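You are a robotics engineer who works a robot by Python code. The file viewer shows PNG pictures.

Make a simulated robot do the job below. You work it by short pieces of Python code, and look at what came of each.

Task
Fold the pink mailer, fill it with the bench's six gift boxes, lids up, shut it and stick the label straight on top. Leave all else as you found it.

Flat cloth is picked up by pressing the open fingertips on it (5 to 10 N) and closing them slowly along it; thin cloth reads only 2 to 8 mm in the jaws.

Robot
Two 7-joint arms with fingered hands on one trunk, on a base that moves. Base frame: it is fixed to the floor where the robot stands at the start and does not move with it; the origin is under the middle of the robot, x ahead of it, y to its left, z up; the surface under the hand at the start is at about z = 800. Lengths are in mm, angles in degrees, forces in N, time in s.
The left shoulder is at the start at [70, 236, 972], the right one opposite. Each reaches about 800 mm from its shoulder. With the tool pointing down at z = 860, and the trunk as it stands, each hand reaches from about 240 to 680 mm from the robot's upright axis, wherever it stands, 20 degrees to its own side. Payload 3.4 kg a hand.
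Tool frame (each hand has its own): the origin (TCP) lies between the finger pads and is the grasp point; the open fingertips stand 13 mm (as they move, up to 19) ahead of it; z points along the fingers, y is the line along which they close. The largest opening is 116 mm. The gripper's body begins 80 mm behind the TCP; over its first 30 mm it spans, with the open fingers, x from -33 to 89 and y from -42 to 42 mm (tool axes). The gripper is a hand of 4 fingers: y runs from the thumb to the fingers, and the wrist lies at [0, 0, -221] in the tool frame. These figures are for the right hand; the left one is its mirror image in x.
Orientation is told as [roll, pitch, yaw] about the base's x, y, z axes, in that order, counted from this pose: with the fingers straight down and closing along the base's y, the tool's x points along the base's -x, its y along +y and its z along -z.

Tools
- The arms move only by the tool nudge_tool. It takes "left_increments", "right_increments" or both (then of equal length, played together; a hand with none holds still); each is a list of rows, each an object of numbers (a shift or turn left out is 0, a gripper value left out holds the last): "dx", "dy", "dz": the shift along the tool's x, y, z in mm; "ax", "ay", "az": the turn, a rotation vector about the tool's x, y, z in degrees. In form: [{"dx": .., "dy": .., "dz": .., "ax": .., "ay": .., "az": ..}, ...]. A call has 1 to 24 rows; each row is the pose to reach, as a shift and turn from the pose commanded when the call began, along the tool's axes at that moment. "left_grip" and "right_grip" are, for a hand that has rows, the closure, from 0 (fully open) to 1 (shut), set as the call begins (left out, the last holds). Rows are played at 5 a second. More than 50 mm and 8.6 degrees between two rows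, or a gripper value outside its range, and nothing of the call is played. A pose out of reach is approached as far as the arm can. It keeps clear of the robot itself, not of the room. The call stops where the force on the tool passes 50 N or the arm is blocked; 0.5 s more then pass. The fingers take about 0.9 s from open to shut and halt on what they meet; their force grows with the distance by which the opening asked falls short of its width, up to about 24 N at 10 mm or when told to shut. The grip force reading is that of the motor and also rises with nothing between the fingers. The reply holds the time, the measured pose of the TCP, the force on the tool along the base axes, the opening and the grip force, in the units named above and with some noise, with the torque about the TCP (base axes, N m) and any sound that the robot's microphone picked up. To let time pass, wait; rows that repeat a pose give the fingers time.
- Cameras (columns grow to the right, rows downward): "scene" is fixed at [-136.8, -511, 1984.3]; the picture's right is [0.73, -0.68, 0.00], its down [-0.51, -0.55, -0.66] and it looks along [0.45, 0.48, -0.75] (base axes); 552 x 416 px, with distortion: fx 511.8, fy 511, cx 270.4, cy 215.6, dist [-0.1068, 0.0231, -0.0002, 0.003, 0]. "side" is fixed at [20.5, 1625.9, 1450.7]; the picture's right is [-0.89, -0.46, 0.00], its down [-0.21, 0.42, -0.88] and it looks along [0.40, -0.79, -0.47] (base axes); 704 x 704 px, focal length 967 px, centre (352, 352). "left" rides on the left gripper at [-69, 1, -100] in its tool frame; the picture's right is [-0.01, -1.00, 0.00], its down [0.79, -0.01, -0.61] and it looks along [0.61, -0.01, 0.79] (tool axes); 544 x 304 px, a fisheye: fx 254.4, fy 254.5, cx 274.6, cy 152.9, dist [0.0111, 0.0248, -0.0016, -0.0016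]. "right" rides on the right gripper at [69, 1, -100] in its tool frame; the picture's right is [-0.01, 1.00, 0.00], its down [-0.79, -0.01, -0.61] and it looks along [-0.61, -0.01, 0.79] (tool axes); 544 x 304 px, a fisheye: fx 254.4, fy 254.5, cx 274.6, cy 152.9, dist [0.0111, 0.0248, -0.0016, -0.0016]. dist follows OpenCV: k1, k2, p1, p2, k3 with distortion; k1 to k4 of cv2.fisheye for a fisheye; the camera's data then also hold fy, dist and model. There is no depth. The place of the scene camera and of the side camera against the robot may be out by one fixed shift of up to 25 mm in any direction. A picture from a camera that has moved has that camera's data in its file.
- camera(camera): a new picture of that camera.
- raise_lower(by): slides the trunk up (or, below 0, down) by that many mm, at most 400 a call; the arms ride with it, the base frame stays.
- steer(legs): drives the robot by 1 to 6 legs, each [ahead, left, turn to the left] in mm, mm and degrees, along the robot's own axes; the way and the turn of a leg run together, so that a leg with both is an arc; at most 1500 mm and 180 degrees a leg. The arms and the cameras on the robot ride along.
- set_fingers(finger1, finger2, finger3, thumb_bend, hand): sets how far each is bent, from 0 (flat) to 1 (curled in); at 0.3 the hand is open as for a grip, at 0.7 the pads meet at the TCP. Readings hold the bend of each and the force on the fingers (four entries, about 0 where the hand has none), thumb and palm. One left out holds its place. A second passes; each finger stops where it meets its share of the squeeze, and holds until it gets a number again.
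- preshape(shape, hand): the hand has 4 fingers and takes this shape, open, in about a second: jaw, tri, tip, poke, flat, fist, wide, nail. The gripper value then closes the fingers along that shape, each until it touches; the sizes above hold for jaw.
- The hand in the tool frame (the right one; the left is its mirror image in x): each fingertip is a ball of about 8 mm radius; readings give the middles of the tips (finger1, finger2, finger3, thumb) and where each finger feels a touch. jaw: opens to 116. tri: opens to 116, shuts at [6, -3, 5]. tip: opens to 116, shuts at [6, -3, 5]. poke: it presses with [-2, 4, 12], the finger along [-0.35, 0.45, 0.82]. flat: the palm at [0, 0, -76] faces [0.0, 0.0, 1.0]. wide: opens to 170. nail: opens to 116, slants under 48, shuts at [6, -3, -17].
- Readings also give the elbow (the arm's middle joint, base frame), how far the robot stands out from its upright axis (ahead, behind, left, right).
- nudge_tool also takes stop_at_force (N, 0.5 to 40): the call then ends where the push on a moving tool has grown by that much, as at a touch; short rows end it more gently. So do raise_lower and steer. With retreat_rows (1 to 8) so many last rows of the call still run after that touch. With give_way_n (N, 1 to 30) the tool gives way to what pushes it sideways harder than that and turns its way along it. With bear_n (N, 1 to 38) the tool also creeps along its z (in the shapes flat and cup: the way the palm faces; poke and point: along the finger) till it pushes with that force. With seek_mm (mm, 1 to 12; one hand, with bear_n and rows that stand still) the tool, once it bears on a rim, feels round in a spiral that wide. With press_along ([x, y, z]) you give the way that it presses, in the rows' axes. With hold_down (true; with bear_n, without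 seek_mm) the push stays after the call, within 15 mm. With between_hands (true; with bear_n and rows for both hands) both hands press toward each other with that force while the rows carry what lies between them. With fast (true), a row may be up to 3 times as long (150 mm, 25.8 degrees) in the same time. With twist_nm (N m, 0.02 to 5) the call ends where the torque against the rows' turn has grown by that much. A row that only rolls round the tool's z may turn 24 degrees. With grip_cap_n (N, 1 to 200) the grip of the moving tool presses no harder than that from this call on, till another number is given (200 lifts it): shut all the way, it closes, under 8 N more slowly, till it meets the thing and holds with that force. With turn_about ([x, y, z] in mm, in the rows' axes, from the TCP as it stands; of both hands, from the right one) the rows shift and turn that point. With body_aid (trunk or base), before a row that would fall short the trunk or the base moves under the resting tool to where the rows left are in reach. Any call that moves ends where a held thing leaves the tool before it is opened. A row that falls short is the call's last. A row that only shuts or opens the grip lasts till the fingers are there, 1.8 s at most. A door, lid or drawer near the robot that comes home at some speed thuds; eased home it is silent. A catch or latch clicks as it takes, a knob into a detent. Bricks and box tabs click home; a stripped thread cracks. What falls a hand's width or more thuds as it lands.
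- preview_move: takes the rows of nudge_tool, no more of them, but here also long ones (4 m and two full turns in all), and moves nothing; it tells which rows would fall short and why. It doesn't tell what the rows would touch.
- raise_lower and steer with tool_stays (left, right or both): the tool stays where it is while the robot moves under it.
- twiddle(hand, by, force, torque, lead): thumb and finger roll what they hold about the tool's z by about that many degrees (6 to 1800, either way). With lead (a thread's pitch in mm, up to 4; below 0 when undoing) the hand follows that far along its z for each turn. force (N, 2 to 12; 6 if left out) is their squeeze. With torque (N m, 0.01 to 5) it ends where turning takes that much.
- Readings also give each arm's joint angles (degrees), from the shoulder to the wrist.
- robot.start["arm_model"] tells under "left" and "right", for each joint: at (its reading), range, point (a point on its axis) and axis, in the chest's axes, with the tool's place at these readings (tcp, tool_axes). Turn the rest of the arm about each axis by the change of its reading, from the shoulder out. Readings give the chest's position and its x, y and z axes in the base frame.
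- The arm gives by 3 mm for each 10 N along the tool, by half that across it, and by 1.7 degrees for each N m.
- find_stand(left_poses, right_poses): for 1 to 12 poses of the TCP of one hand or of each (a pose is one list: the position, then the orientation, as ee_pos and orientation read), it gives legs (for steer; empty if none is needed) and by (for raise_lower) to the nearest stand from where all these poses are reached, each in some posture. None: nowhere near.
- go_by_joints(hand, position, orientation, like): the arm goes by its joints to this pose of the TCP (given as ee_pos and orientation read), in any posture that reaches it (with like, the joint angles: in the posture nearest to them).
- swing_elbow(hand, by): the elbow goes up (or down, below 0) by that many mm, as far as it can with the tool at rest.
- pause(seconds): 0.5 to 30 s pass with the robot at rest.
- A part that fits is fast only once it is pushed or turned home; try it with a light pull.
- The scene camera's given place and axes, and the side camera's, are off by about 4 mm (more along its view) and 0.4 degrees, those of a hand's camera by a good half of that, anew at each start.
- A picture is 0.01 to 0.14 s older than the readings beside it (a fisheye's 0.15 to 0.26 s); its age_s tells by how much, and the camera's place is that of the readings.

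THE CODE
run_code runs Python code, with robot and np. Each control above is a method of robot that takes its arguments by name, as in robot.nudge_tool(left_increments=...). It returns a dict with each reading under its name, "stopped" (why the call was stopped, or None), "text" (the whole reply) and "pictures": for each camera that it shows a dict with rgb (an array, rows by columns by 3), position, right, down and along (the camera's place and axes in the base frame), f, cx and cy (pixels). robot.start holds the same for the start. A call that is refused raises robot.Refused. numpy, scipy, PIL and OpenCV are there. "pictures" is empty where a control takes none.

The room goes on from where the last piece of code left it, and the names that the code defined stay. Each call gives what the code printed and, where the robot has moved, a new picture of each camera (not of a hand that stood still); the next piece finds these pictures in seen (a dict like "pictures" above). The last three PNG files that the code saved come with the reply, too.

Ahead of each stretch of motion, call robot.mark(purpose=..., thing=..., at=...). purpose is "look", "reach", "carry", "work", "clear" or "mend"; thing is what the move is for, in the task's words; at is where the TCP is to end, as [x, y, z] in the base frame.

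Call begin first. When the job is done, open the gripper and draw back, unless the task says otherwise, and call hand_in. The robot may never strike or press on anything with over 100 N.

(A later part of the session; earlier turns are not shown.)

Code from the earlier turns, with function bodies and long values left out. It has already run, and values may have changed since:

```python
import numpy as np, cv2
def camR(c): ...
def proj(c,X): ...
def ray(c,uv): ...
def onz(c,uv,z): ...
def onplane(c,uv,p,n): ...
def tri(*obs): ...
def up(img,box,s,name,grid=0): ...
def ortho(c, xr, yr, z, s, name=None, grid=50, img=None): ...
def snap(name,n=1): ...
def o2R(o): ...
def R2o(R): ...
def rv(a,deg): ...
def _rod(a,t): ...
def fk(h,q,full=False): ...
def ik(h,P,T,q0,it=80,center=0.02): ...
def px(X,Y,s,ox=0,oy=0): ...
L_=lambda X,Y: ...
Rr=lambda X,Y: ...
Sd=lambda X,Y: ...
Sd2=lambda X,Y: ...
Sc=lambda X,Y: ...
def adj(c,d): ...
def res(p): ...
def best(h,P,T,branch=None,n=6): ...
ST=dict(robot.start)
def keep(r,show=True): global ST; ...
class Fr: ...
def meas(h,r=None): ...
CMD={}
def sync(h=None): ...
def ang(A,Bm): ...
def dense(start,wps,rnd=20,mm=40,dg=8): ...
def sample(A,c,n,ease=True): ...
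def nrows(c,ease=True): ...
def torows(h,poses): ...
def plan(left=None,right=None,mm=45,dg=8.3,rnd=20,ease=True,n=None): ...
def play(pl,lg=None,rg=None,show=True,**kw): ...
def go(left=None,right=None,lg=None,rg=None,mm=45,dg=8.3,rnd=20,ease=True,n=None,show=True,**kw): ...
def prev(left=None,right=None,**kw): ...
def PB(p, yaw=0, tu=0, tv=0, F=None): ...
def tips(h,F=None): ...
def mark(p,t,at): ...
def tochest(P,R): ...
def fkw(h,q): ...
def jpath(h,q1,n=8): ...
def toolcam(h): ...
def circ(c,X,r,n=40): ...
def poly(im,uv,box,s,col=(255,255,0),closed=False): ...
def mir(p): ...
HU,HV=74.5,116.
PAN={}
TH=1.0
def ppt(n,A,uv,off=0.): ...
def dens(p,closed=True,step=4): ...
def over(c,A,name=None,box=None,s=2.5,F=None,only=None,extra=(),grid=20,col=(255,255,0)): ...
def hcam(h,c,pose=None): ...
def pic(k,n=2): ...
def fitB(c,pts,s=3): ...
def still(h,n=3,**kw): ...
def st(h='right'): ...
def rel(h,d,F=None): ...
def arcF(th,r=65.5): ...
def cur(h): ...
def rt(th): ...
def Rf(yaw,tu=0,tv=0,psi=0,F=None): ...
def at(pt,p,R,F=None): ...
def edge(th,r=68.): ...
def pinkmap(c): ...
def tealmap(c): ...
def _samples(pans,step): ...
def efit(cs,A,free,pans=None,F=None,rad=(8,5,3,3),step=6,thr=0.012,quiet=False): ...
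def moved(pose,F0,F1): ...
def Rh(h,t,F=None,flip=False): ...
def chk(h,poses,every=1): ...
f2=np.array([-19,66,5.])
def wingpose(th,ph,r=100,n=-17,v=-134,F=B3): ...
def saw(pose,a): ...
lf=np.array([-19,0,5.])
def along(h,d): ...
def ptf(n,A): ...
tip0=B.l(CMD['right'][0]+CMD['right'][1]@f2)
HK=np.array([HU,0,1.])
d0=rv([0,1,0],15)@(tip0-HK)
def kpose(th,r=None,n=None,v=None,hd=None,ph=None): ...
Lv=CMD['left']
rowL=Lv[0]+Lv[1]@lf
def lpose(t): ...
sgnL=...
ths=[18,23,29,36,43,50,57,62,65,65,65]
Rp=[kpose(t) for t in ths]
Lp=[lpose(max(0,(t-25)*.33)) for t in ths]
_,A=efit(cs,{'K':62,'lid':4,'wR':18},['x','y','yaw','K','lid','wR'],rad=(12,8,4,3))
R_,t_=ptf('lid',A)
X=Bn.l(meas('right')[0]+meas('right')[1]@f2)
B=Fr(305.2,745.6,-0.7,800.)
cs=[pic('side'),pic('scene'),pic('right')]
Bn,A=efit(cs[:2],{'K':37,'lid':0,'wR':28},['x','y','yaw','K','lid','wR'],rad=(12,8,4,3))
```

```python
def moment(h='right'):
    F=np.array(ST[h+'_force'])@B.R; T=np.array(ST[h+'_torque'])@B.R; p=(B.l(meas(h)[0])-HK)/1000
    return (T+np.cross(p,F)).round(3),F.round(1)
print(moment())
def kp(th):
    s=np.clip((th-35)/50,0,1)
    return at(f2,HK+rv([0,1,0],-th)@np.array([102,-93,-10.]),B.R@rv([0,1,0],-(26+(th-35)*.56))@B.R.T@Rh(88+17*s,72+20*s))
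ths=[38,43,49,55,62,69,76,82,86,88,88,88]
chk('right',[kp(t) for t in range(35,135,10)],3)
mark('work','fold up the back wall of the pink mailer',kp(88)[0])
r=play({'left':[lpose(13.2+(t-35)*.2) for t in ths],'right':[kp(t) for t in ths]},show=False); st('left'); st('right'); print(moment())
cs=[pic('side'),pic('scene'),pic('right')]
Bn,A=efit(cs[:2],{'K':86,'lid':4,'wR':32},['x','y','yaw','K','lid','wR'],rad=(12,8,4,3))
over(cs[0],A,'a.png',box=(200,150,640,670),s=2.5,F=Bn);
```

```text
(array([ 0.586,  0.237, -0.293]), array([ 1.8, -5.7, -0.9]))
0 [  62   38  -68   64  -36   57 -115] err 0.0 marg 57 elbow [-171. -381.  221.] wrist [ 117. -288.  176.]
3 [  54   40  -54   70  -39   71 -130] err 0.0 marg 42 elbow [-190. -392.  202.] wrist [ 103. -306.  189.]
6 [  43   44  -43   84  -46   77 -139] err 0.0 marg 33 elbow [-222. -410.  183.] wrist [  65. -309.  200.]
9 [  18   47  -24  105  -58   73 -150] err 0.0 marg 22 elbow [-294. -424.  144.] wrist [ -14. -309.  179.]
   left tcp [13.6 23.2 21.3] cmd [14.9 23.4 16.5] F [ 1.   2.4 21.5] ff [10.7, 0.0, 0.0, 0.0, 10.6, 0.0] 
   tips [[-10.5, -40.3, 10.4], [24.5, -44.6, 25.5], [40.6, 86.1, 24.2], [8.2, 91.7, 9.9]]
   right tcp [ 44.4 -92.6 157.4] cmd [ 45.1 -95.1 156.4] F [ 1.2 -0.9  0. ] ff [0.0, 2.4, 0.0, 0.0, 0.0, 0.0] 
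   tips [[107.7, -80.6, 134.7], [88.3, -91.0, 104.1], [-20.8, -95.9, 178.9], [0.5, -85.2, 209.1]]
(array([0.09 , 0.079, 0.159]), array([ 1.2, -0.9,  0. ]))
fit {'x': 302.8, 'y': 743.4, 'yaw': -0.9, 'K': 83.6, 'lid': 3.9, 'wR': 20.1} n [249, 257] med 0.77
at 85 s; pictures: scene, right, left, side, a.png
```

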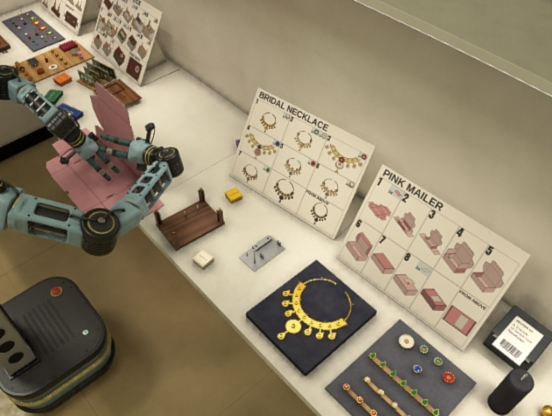

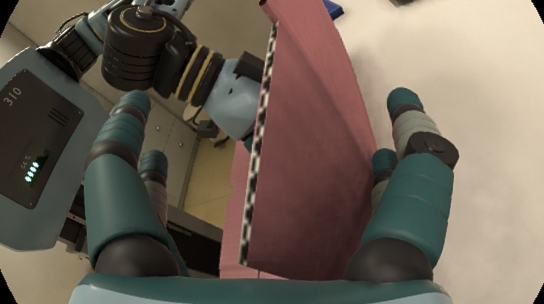

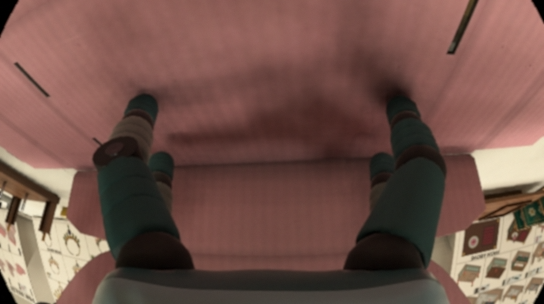

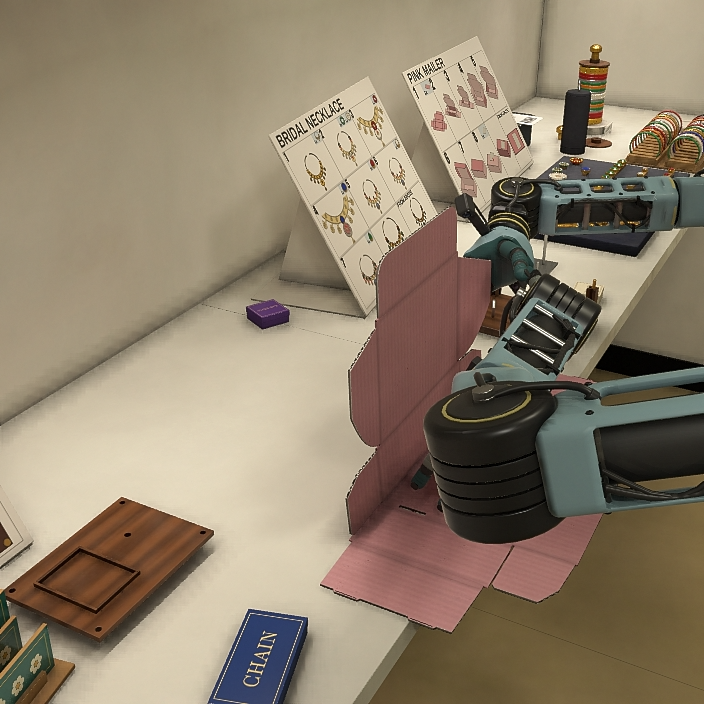

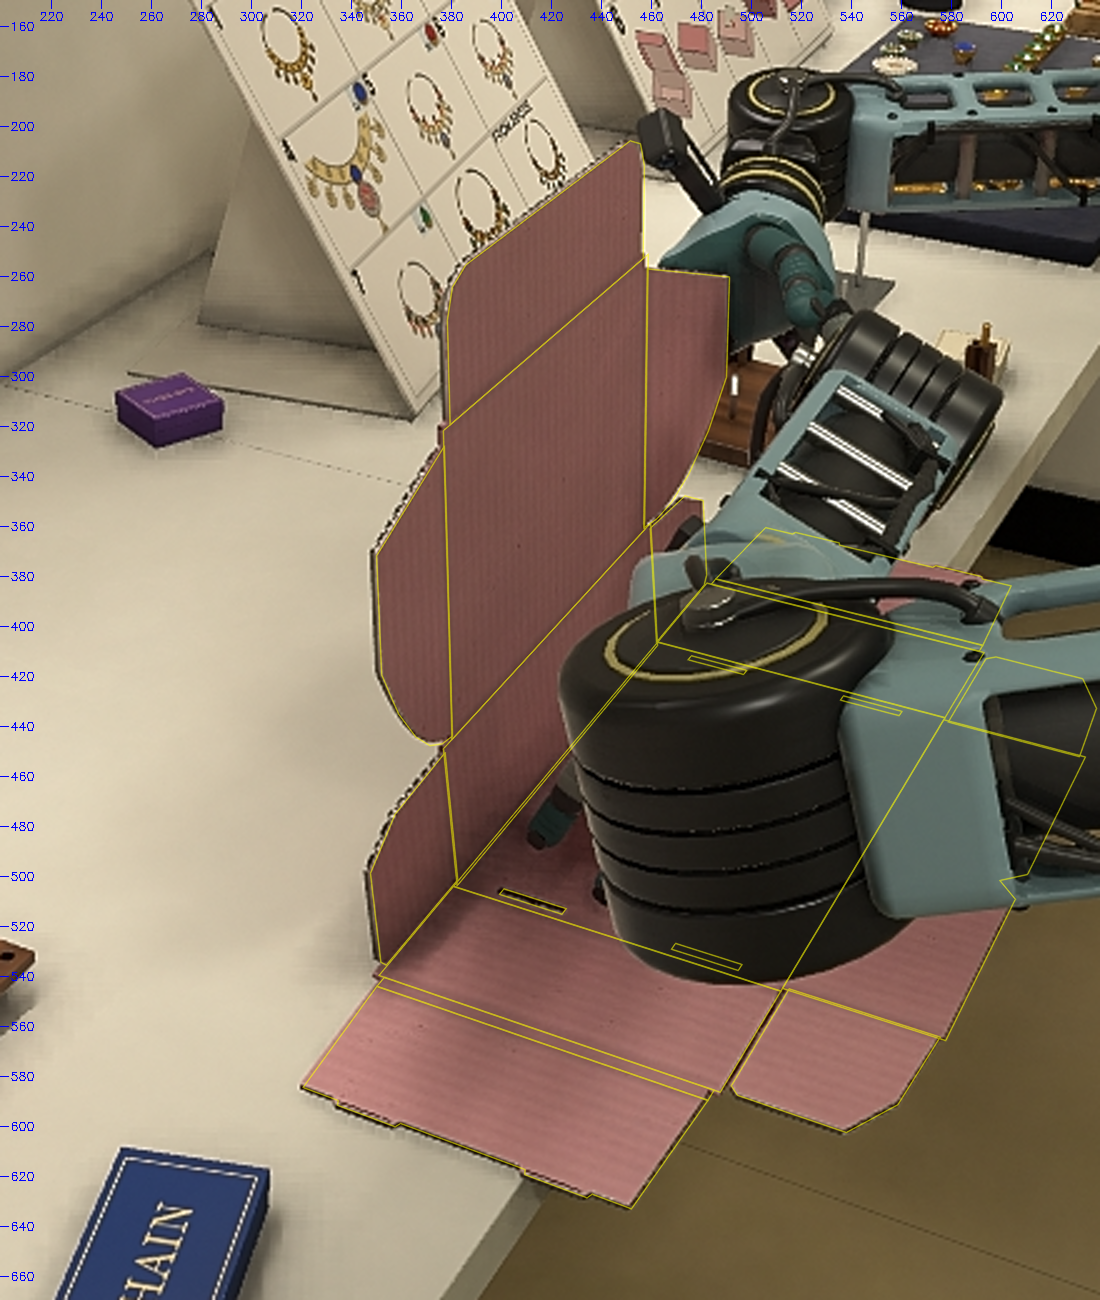

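```python
ths=[92,97,103,109,114,118,118,118]
mark('work','crease the back wall of the pink mailer',kp(118)[0])
r=play({'left':[lpose(min(31,23.8+(t-88)*.35)) for t in ths],'right':[kp(t) for t in ths]},show=False); st('left'); st('right'); print(moment())
cs=[pic('side'),pic('scene')]
Bn,A=efit(cs[:2],{'K':114,'lid':4,'wR':20},['x','y','yaw','K','lid','wR'],rad=(12,8,4,3))
over(cs[0],A,'a.png',box=(250,150,690,670),s=2.,F=Bn);
r=play({'right':[kp(t) for t in (114,107,100,93,86,82,80,80)]},show=False); st('right')
cs=[pic('side'),pic('scene')]
Bn,A=efit(cs[:2],{'K':88,'lid':0,'wR':20},['x','y','yaw','K','lid','wR'],rad=(14,10,6,4,3))
over(cs[0],A,'b.png',box=(250,150,690,670),s=2.,F=Bn);
```

```text
left tcp [11.9 24.4 21.8] cmd [12.2 23.6 18.4] F [ 3.1  1.2 21.4] ff [9.6, 0.0, 0.1, 0.0, 11.7, 0.0] 
   tips [[-9.5, -40.1, 7.5], [22.2, -43.2, 28.3], [38.3, 87.5, 27.0], [7.0, 91.3, 8.5]]
   right tcp [-22.6 -95.5 136.4] cmd [-21.2 -95.1 134.9] F [ 1.8 -0.2  0.4] ff [0.0, 1.8, 0.0, 0.1, 0.1, 0.0] 
   tips [[44.5, -83.4, 133.0], [34.7, -93.7, 98.0], [-91.2, -98.9, 138.2], [-79.6, -88.4, 173.2]]
(array([0.017, 0.183, 0.229]), array([ 1.8, -0.2,  0.4]))
fit {'x': 302.6, 'y': 744.0, 'yaw': -1.0, 'K': 111.3, 'lid': 5.5, 'wR': 544.9} n [269, 373] med 0.69
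   right tcp [ 60.9 -93.2 156.4] cmd [ 62.9 -93.5 156.4] F [ 0.6 -0.3 -0.3] ff [0.0, 0.6, 0.0, 0.1, 0.0, 0.0] 
   tips [[122.9, -83.5, 129.4], [100.9, -92.7, 100.1], [-2.6, -94.1, 182.5], [21.1, -84.7, 211.2]]
fit {'x': 302.2, 'y': 743.9, 'yaw': -1.1, 'K': 78.4, 'lid': 15.6, 'wR': 3.6} n [164, 224] med 0.86
at 89 s; pictures: scene, right, left, side, a.png, b.png
```

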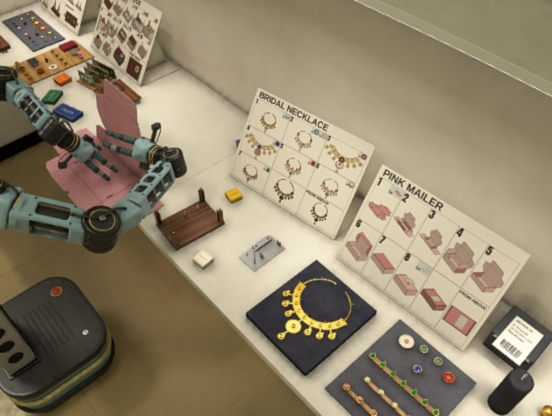

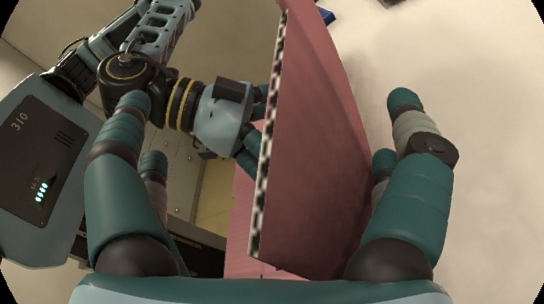

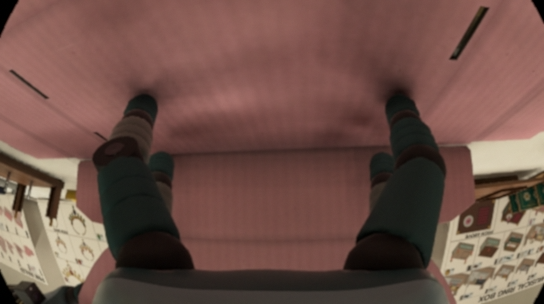

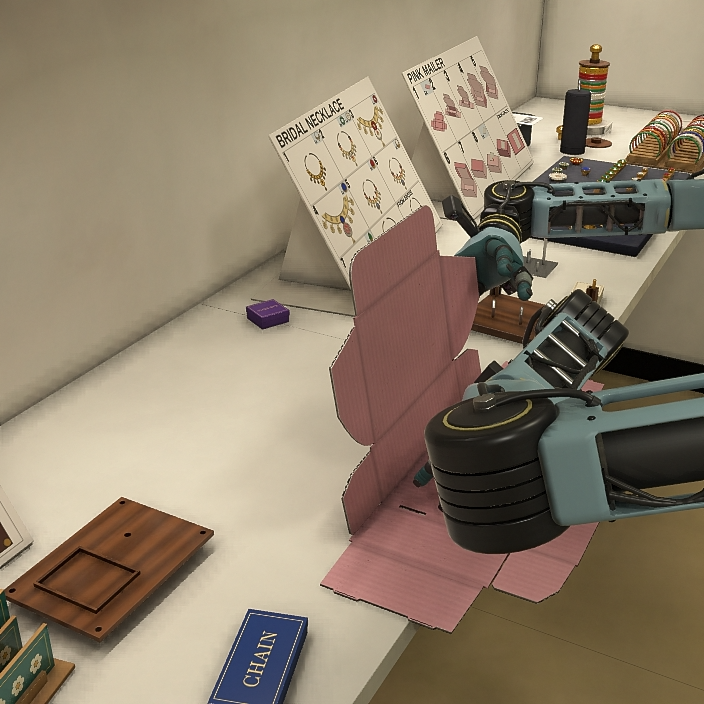

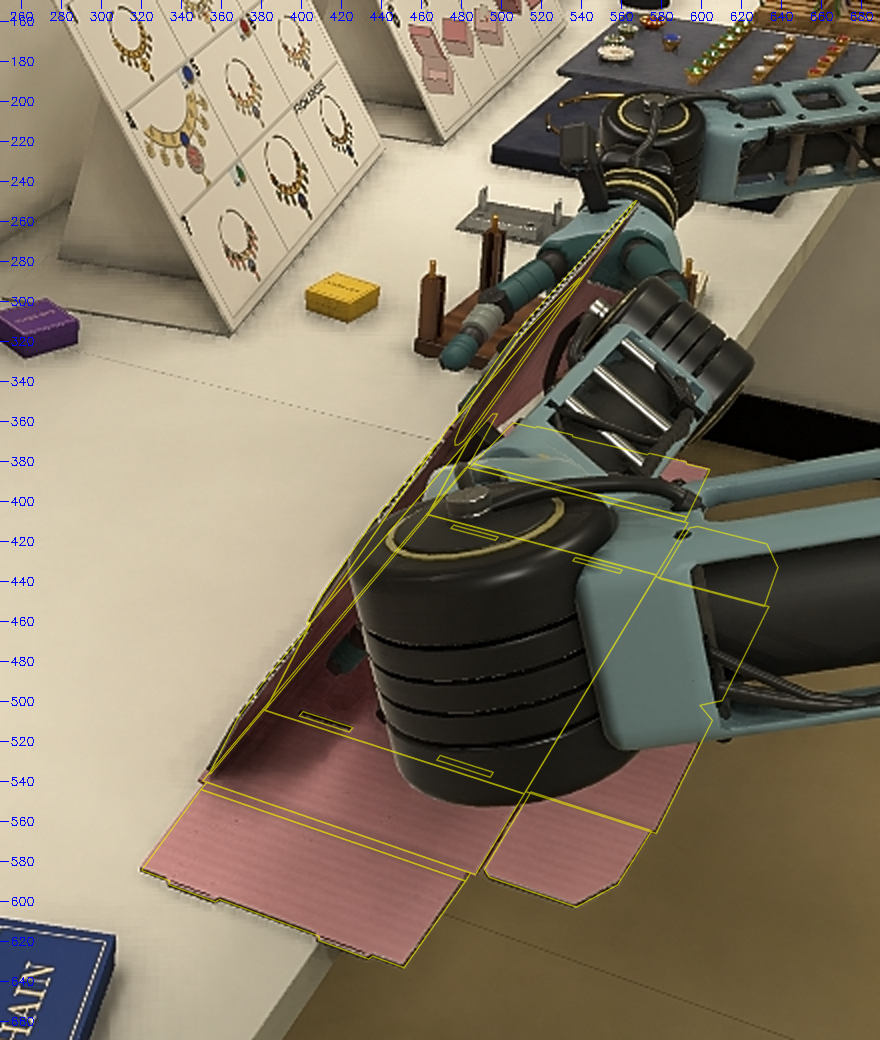

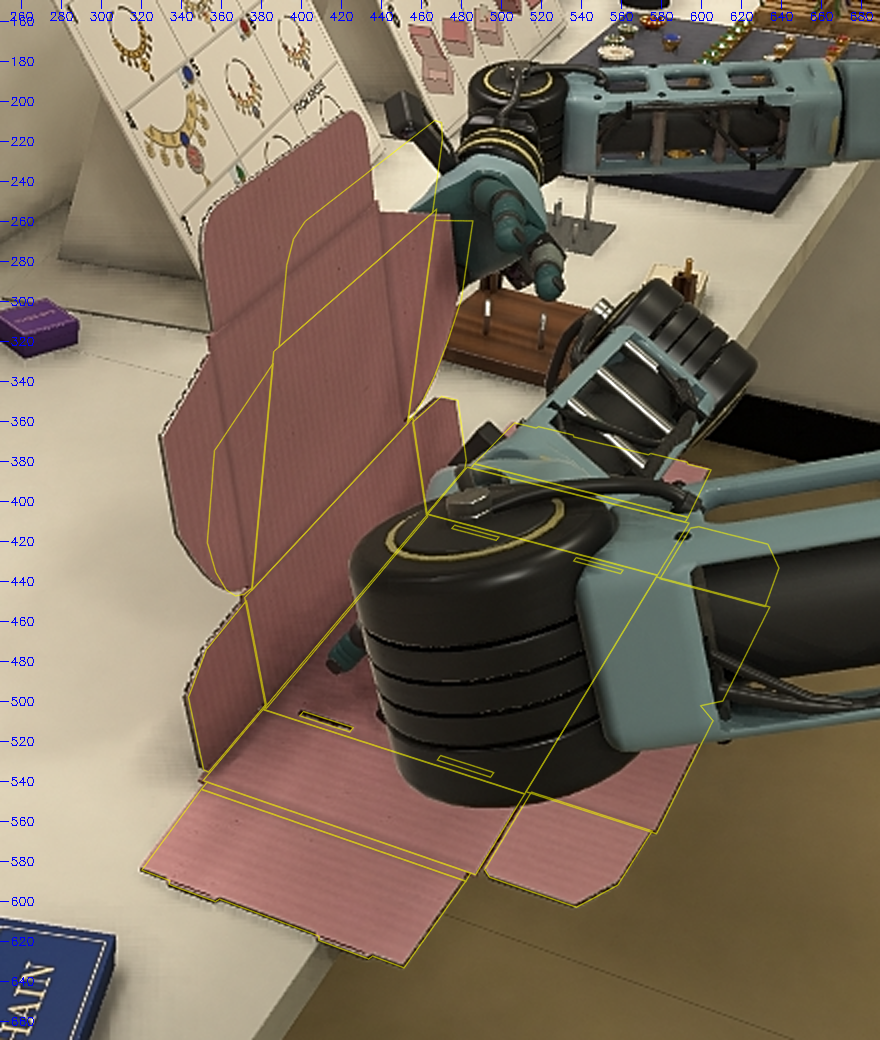

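```python
B=Fr(302.4,744,-1.0,800.)
RLs=Rf(-180,7,0)
print((B.R.T@RLs[:,2]).round(2))
li=np.array([0,66,5.])
if (B.R.T@RLs@li)[1]>0: li=np.array([0,-66,5.])
Lw=[rel('left',[-10,0,30]),PB([-15,150,75],-180,0,-12),at(li,[12,224,45],RLs),at(li,[12,224,13],RLs)]
pl=plan(left=Lw,mm=40,rnd=15); n=len(pl['left'])
pl['right']=[kp(74),kp(68),kp(64)]+[kp(62)]*n; pl['left']=[CMD['left']]*3+pl['left']
chk('left',pl['left'],4); chk('right',[kp(t) for t in range(80,155,10)],7)
mark('reach','side flap of the pink mailer, to hold it down',Lw[-1][0])
r=play(pl,show=False); st('left'); st('right')
mark('work','hold the pink mailer down',Lw[-1][0])
r=still('left',4,bear_n=30,hold_down=True,press_along=along('left',[0,0,-1]),show=False); st('left')
cs=[pic('side'),pic('scene')]
Bn,A=efit(cs[:2],{'K':62,'lid':0,'wR':20},['x','y','yaw','K','lid'],rad=(14,10,6,4,3))
over(cs[0],A,'b.png',box=(250,150,690,670),s=2.,F=Bn);
```

```text
[ 0.    0.12 -0.99]
0 [ 72  27 -95 115  39 -82  -3] err 0.0 marg 29 elbow [-129.  339.  246.] wrist [-98.  38. 208.]
4 [ 77  33 -91 121  50 -85  -5] err 0.0 marg 23 elbow [-135.  366.  269.] wrist [-98.  64. 253.]
8 [ 84  55 -90 119  77 -86 -26] err 0.0 marg 25 elbow [-195.  448.  307.] wrist [-36. 189. 288.]
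12 [ 80  60 -92 106  78 -86 -42] err 0.0 marg 29 elbow [-213.  462.  297.] wrist [ 12. 262. 246.]
0 [  56   45  -60   75  -34   74 -139] err 0.0 marg 33 elbow [-193. -408.  216.] wrist [  95. -309.  196.]
7 [  -2   39   -9  113  -70   74 -165] err 0.0 marg 7 elbow [-356. -402.  108.] wrist [ -67. -309.  138.]
   left tcp [ 12.4 289.   24.1] cmd [ 12.  288.9  26. ] F [-0.2 -0.1  1. ] ff [0.3, 0.2, 0.0, 0.0, 0.1, 0.0] 
   tips [[-7.1, 223.8, 11.2], [31.6, 224.1, 12.2], [30.9, 354.9, 27.3], [-6.6, 355.0, 26.7]]
   right tcp [ 98.7 -86.7 147.2] cmd [101.6 -87.3 148.3] F [-0.6 -0.5  0.2] ff [0.0, 0.3, 0.1, 0.1, 0.1, 0.0] 
   tips [[156.7, -87.2, 111.0], [129.3, -92.8, 85.6], [40.5, -77.3, 182.4], [69.5, -71.9, 207.0]]
   left tcp [ 12.3 289.5  18.4] cmd [ 12.7 288.8  11.7] F [-2.6  6.5 22.6] ff [6.0, 17.7, 0.1, 0.1, 0.0, 0.1] 
   tips [[-5.9, 222.7, 8.6], [30.9, 225.1, 8.9], [30.7, 355.5, 18.9], [-6.8, 355.5, 17.9]]
fit {'x': 288.2, 'y': 756.1, 'yaw': -5.5, 'K': 56.3, 'lid': 1.2} n [263, 256] med 0.72
at 93 s; pictures: scene, right, left, side, b.png
```

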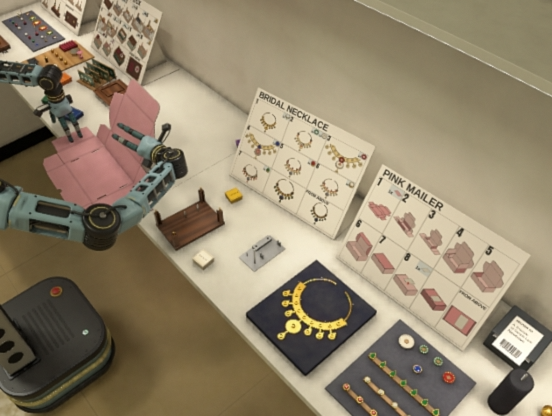

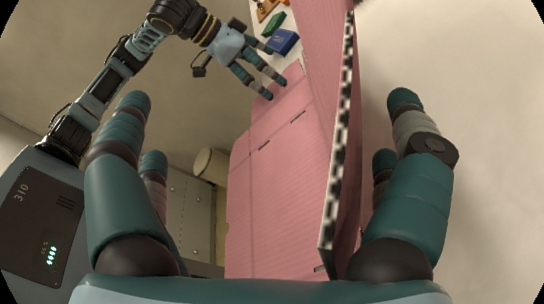

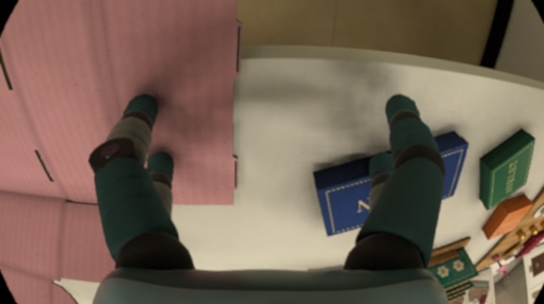

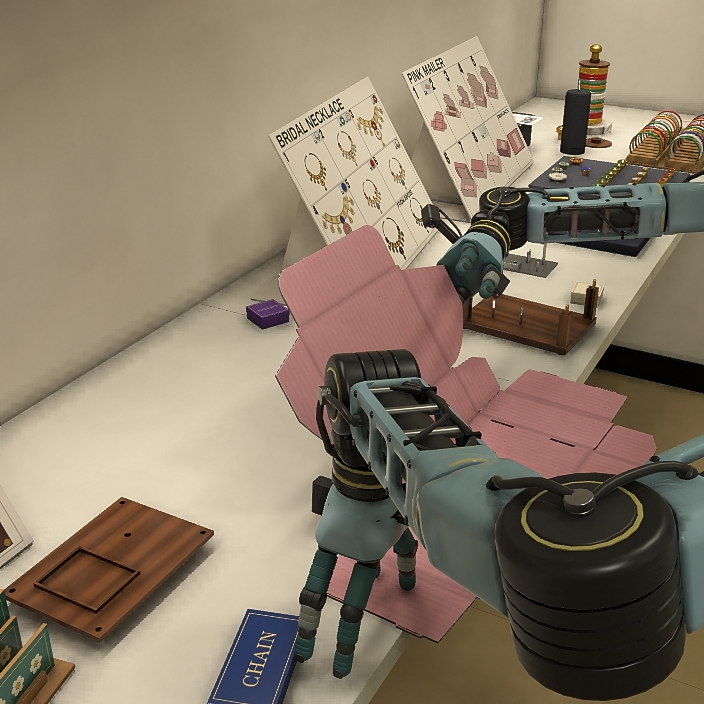

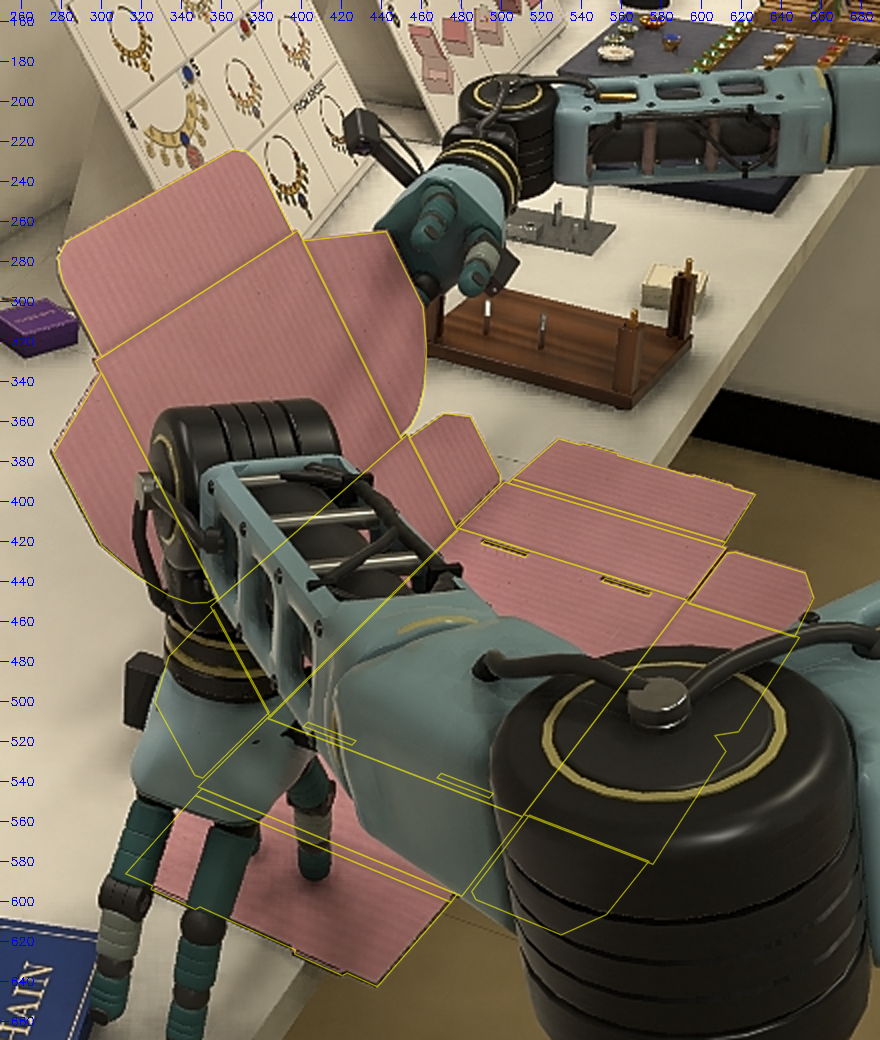

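```python
B=Fr(288.2,756.1,-5.5,800.)
lib6=r'''
def finger_pts(tip):
    x,y,z=tip; sg=1 if (y>0) else -1
    b=np.array([27.*sg,-80]); t=np.array([y,z]); d=np.linalg.norm(t-b); L1,L2=54.,47.
    d=min(d,L1+L2-.01); a=(L1**2-L2**2+d*d)/(2*d); hh=np.sqrt(max(L1**2-a*a,0)); e=(t-b)/np.linalg.norm(t-b); nn=np.array([e[1],-e[0]])*sg
    k=b+a*e+hh*nn; out=[]
    for s in np.linspace(0,1,8): out.append([x,*(t+(k-t)*s),8+1.5*s if s<1 else 11])
    for s in np.linspace(0,1,7)[1:]: out.append([x,*(k+(b-k)*s),10.5])
    return out
def hand_spheres(h,half=66.,z=5.):
    sg=1 if h=='right' else -1; S=[];N=[]
    for nm,t in zip(['f1','f2','f3','th'],[(19*sg,half,z),(-19*sg,half,z),(-19*sg,-half,z),(19*sg,-half,z)]):
        p=finger_pts(t); S+=p; N+=[nm+'_%d'%i for i in range(len(p))]
    for x in (-23,0,23):
        for y in (-32,-11,11,32):
            for zz in (-86,-100,-115): S.append([x,y,zz,10]); N.append('body')
    for zz in (-135,-160,-185): S.append([0,0,zz,38]); N.append('ring')
    S.append([0,0,-221,52]); N.append('wrist')
    S.append([72*sg,0,-104,20]); N.append('cam'); S.append([45*sg,0,-108,9]); N.append('cam')
    S.append([-43*sg,0,-97,12]); N.append('bbox'); S.append([-43*sg,0,-113,12]); N.append('bbox')
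    return np.array(S,float),N
def pdist(n,A,X):
    R,t=ptf(n,A); q=(X-t)@R; P=np.array(PAN[n][3],np.float32)
    d=np.array([-cv2.pointPolygonTest(P,(float(a),float(b)),True) for a,b in q[:,:2]])
    return np.hypot(np.maximum(d,0),q[:,2]-TH)-1
def clear(h,pose,A,half=66.,z=5.,pans=None,F=None,top=4,lim=15):
    F=F or B; S,N=hand_spheres(h,half,z); X=F.l(S[:,:3]@pose[1].T+pose[0]); out=[]
    for n in pans or PAN:
        d=pdist(n,A,X)-S[:,3]; i=d.argmin()
        if d[i]<lim: out.append((round(float(d[i]),1),n,N[i]))
    W=F.w(X); on=W[:,0]>272.5+(W[:,1]-746)*.0253
    dx=np.maximum(272.5+(W[:,1]-746)*.0253-W[:,0],0); d=np.hypot(dx,np.maximum(W[:,2]-800,0))-S[:,3]; i=d.argmin()
    if d[i]<lim: out.append((round(float(d[i]),1),'bench',N[i]))
    for p in [(307,420),(296,317),(461,403),(450,300)]:
        d=np.hypot(np.hypot(W[:,0]-p[0],W[:,1]-p[1]),np.maximum(W[:,2]-874,0))-S[:,3]-8; i=d.argmin()
        if d[i]<lim+10: out.append((round(float(d[i]),1),'post',N[i]))
    return sorted(out)[:top]
'''
open('lib6.py','w').write(lib6); exec(lib6)
def kp(th):
    ph=np.interp(th,[55,118,168],[41,70,99]); hd=np.interp(th,[55,90,168],[99,105,108]); tl=np.interp(th,[55,90,168],[84,92,94])
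    return at(f2,HK+rv([0,1,0],-th)@np.array([102,-90,-10.]),B.R@rv([0,1,0],-ph)@B.R.T@Rh(hd,tl))
print(tips('right'),tips('left'),B.l(kp(57)[0]),B.l(CMD['right'][0]))
for t in (60,90,120,140,155,168):
    A={'K':t-6.5,'lid':5.5,'wR':20}; print(t,clear('right',kp(t),A),clear('left',meas('left'),A,pans=['ekL','wL','lid','K']))
prev(right=[kp(t) for t in range(58,169,10)],rnd=0)
```

```text
[[177.8 -85.2 111. ]
 [151.  -93.1  84. ]
 [ 61.2 -84.2 182.4]
 [ 89.6 -76.5 207. ]] [[ -8.1 210.9   8.6]
 [ 28.4 216.1   8.9]
 [ 18.  346.1  18.9]
 [-19.4 343.2  17.9]] [108.00966558 -85.5357153  142.71027723] [123.46456371 -89.77997222 148.29096517]
60 [(-10.6, 'wR', 'f1_11'), (-8.5, 'lid', 'f2_2')] [(-0.1, 'bench', 'f1_0')]
90 [(-7.4, 'lid', 'f2_0'), (-5.0, 'wR', 'f2_2')] [(-0.1, 'bench', 'f1_0')]
120 [(-7.4, 'lid', 'f2_0'), (-4.1, 'wR', 'f2_2')] [(-0.1, 'bench', 'f1_0')]
140 [(-7.4, 'lid', 'f2_0'), (-3.6, 'wR', 'f2_2')] [(-0.1, 'bench', 'f1_0')]
155 [(-7.4, 'lid', 'f2_0'), (-3.3, 'wR', 'f2_2'), (9.9, 'T', 'th_3')] [(-0.1, 'bench', 'f1_0')]
168 [(-7.4, 'lid', 'f2_0'), (-3.1, 'wR', 'f2_2'), (-2.1, 'T', 'th_2'), (8.3, 'F', 'f3_0')] [(-0.1, 'bench', 'f1_0')]
9 rows; every row is in reach
right fingertips at the last pose, as now bent (base frame): [[251.0, 682.0, 868.0], [257.0, 669.0, 832.0], [125.0, 673.0, 814.0], [120.0, 685.0, 850.0]]
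at 93 s; pictures: scene, side
```

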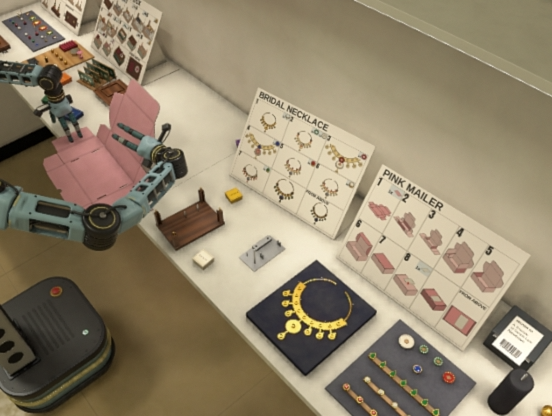

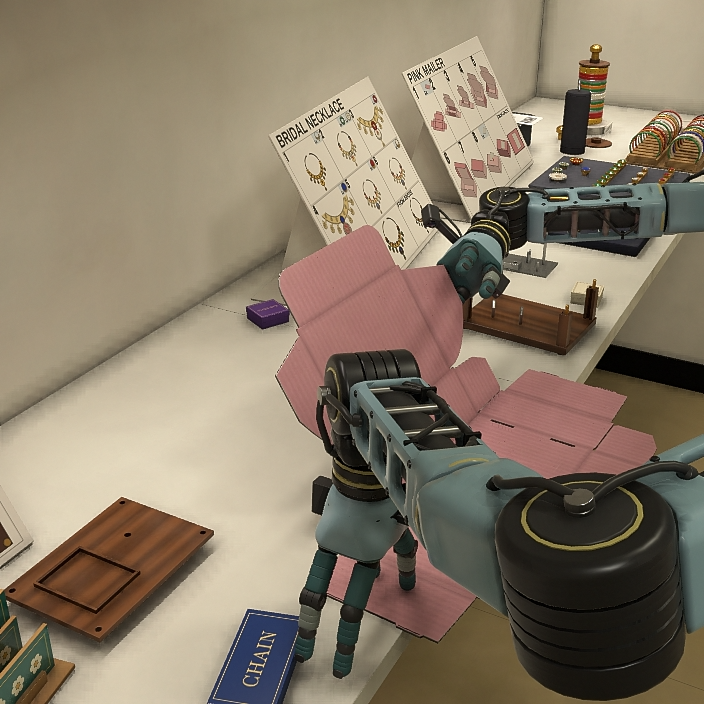

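```python
mark('work','crease the back wall of the pink mailer',kp(164)[0])
ths=[52,58,66,75,84,93,102,111,120,128,135,135]
r=play({'right':[kp(t) for t in ths]},show=False); st('left'); st('right'); print(moment())
cs=[pic('side'),pic('scene')]
Bn,A=efit(cs[:2],{'K':130,'lid':5,'wR':20},['x','y','yaw','K','lid'],rad=(14,10,6,4,3))
over(cs[1],A,'b.png',box=(0,80,220,250),s=5,F=Bn);
```

```text
left tcp [  5.4 276.6  16.8] cmd [  5.3 278.2  11.7] F [ 0.7  3.3 29.1] ff [21.8, 7.4, 0.1, 0.0, 0.0, 0.0] 
   tips [[-8.3, 208.7, 7.6], [29.0, 211.3, 8.9], [18.9, 343.8, 16.0], [-18.5, 341.0, 15.3]]
   right tcp [-52.4 -90.3 112.6] cmd [-51.5 -92.8 112.1] F [0.8 0.3 4.2] ff [0.0, 3.6, 0.0, 0.1, 2.1, 0.1] 
   tips [[14.3, -76.5, 117.8], [10.1, -88.6, 82.2], [-120.5, -95.6, 105.3], [-113.9, -83.8, 141.3]]
(array([-0.397,  0.269, -0.015]), array([0.8, 0.3, 4.2]))
fit {'x': 291.8, 'y': 748.3, 'yaw': -4.8, 'K': 123.2, 'lid': 10.4} n [237, 188] med 1.15
at 96 s; pictures: scene, right, side, b.png
```

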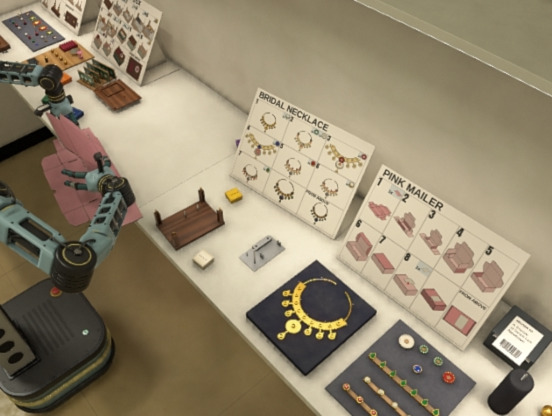

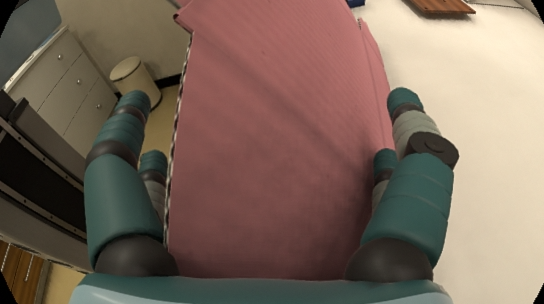

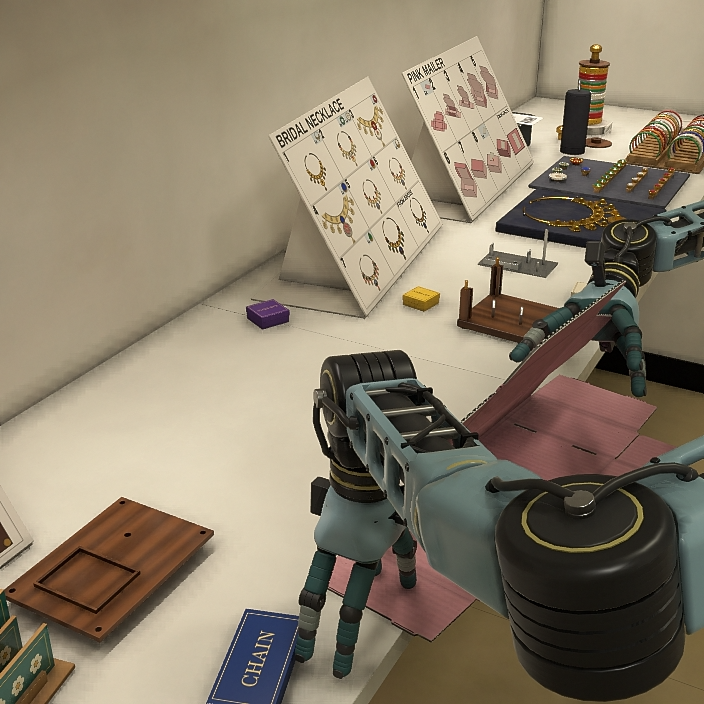

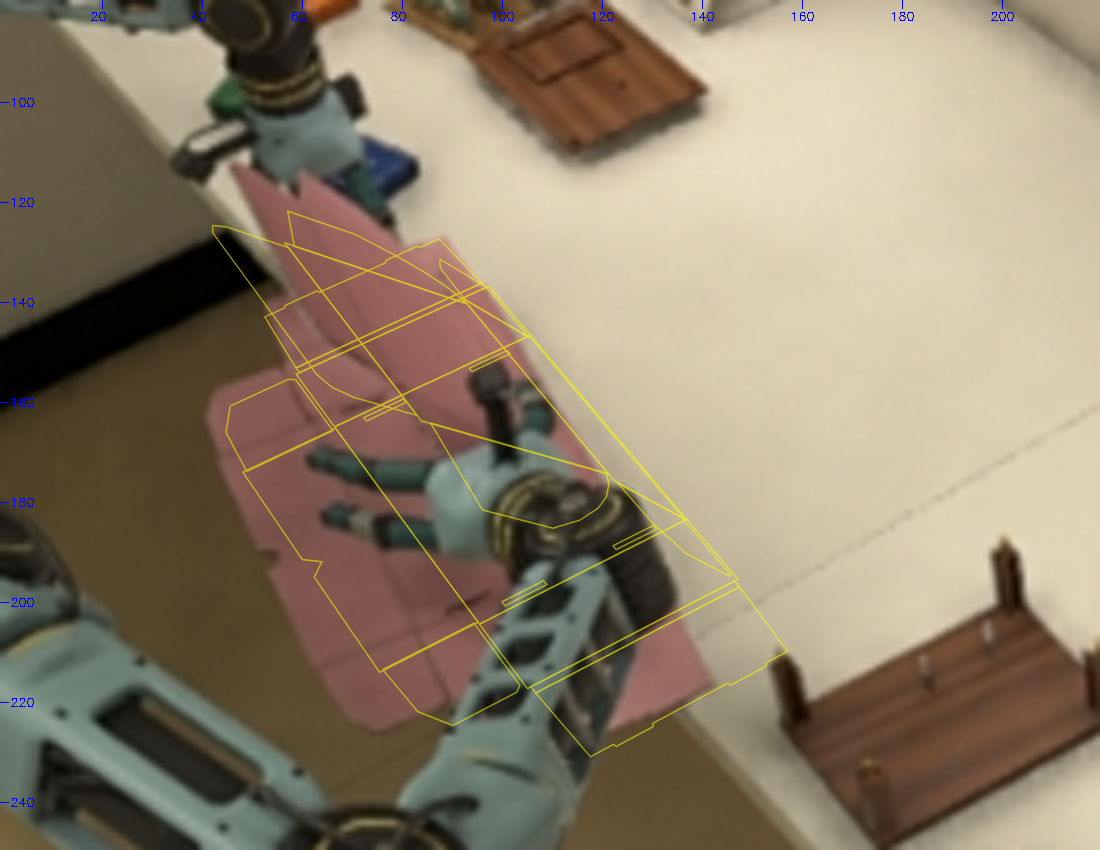

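```python
def pivot(F,p,d):
    Q=rv([0,0,1],d); P=F.w(p); o=P+Q@(F.o-P); return Fr(o[0],o[1],F.yaw+d,800.)
cs=[pic('side'),pic('scene'),pic('right'),pic('left')]
for d in (-4,-6,-8):
    Bn,A=efit(cs[:2],{'K':115,'lid':5,'wR':20},['x','y','yaw','K','lid'],rad=(10,6,4,3),F=pivot(B,[10,212,0],d))
over(cs[1],A,'b.png',box=(0,80,220,250),s=5,F=Bn); over(cs[0],A,'a.png',box=(300,250,704,670),s=2.5,F=Bn); over(cs[3],A,'c.png',s=2.5,F=Bn);
```

```text
fit {'x': 269.3, 'y': 753.1, 'yaw': -10.7, 'K': 100.4, 'lid': 26.6} n [205, 352] med 0.69
fit {'x': 269.5, 'y': 752.8, 'yaw': -10.7, 'K': 126.8, 'lid': -8.8} n [246, 248] med 0.62
fit {'x': 269.6, 'y': 752.9, 'yaw': -10.7, 'K': 126.9, 'lid': -8.8} n [246, 252] med 0.61
at 96 s; pictures: b.png, a.png, c.png
```

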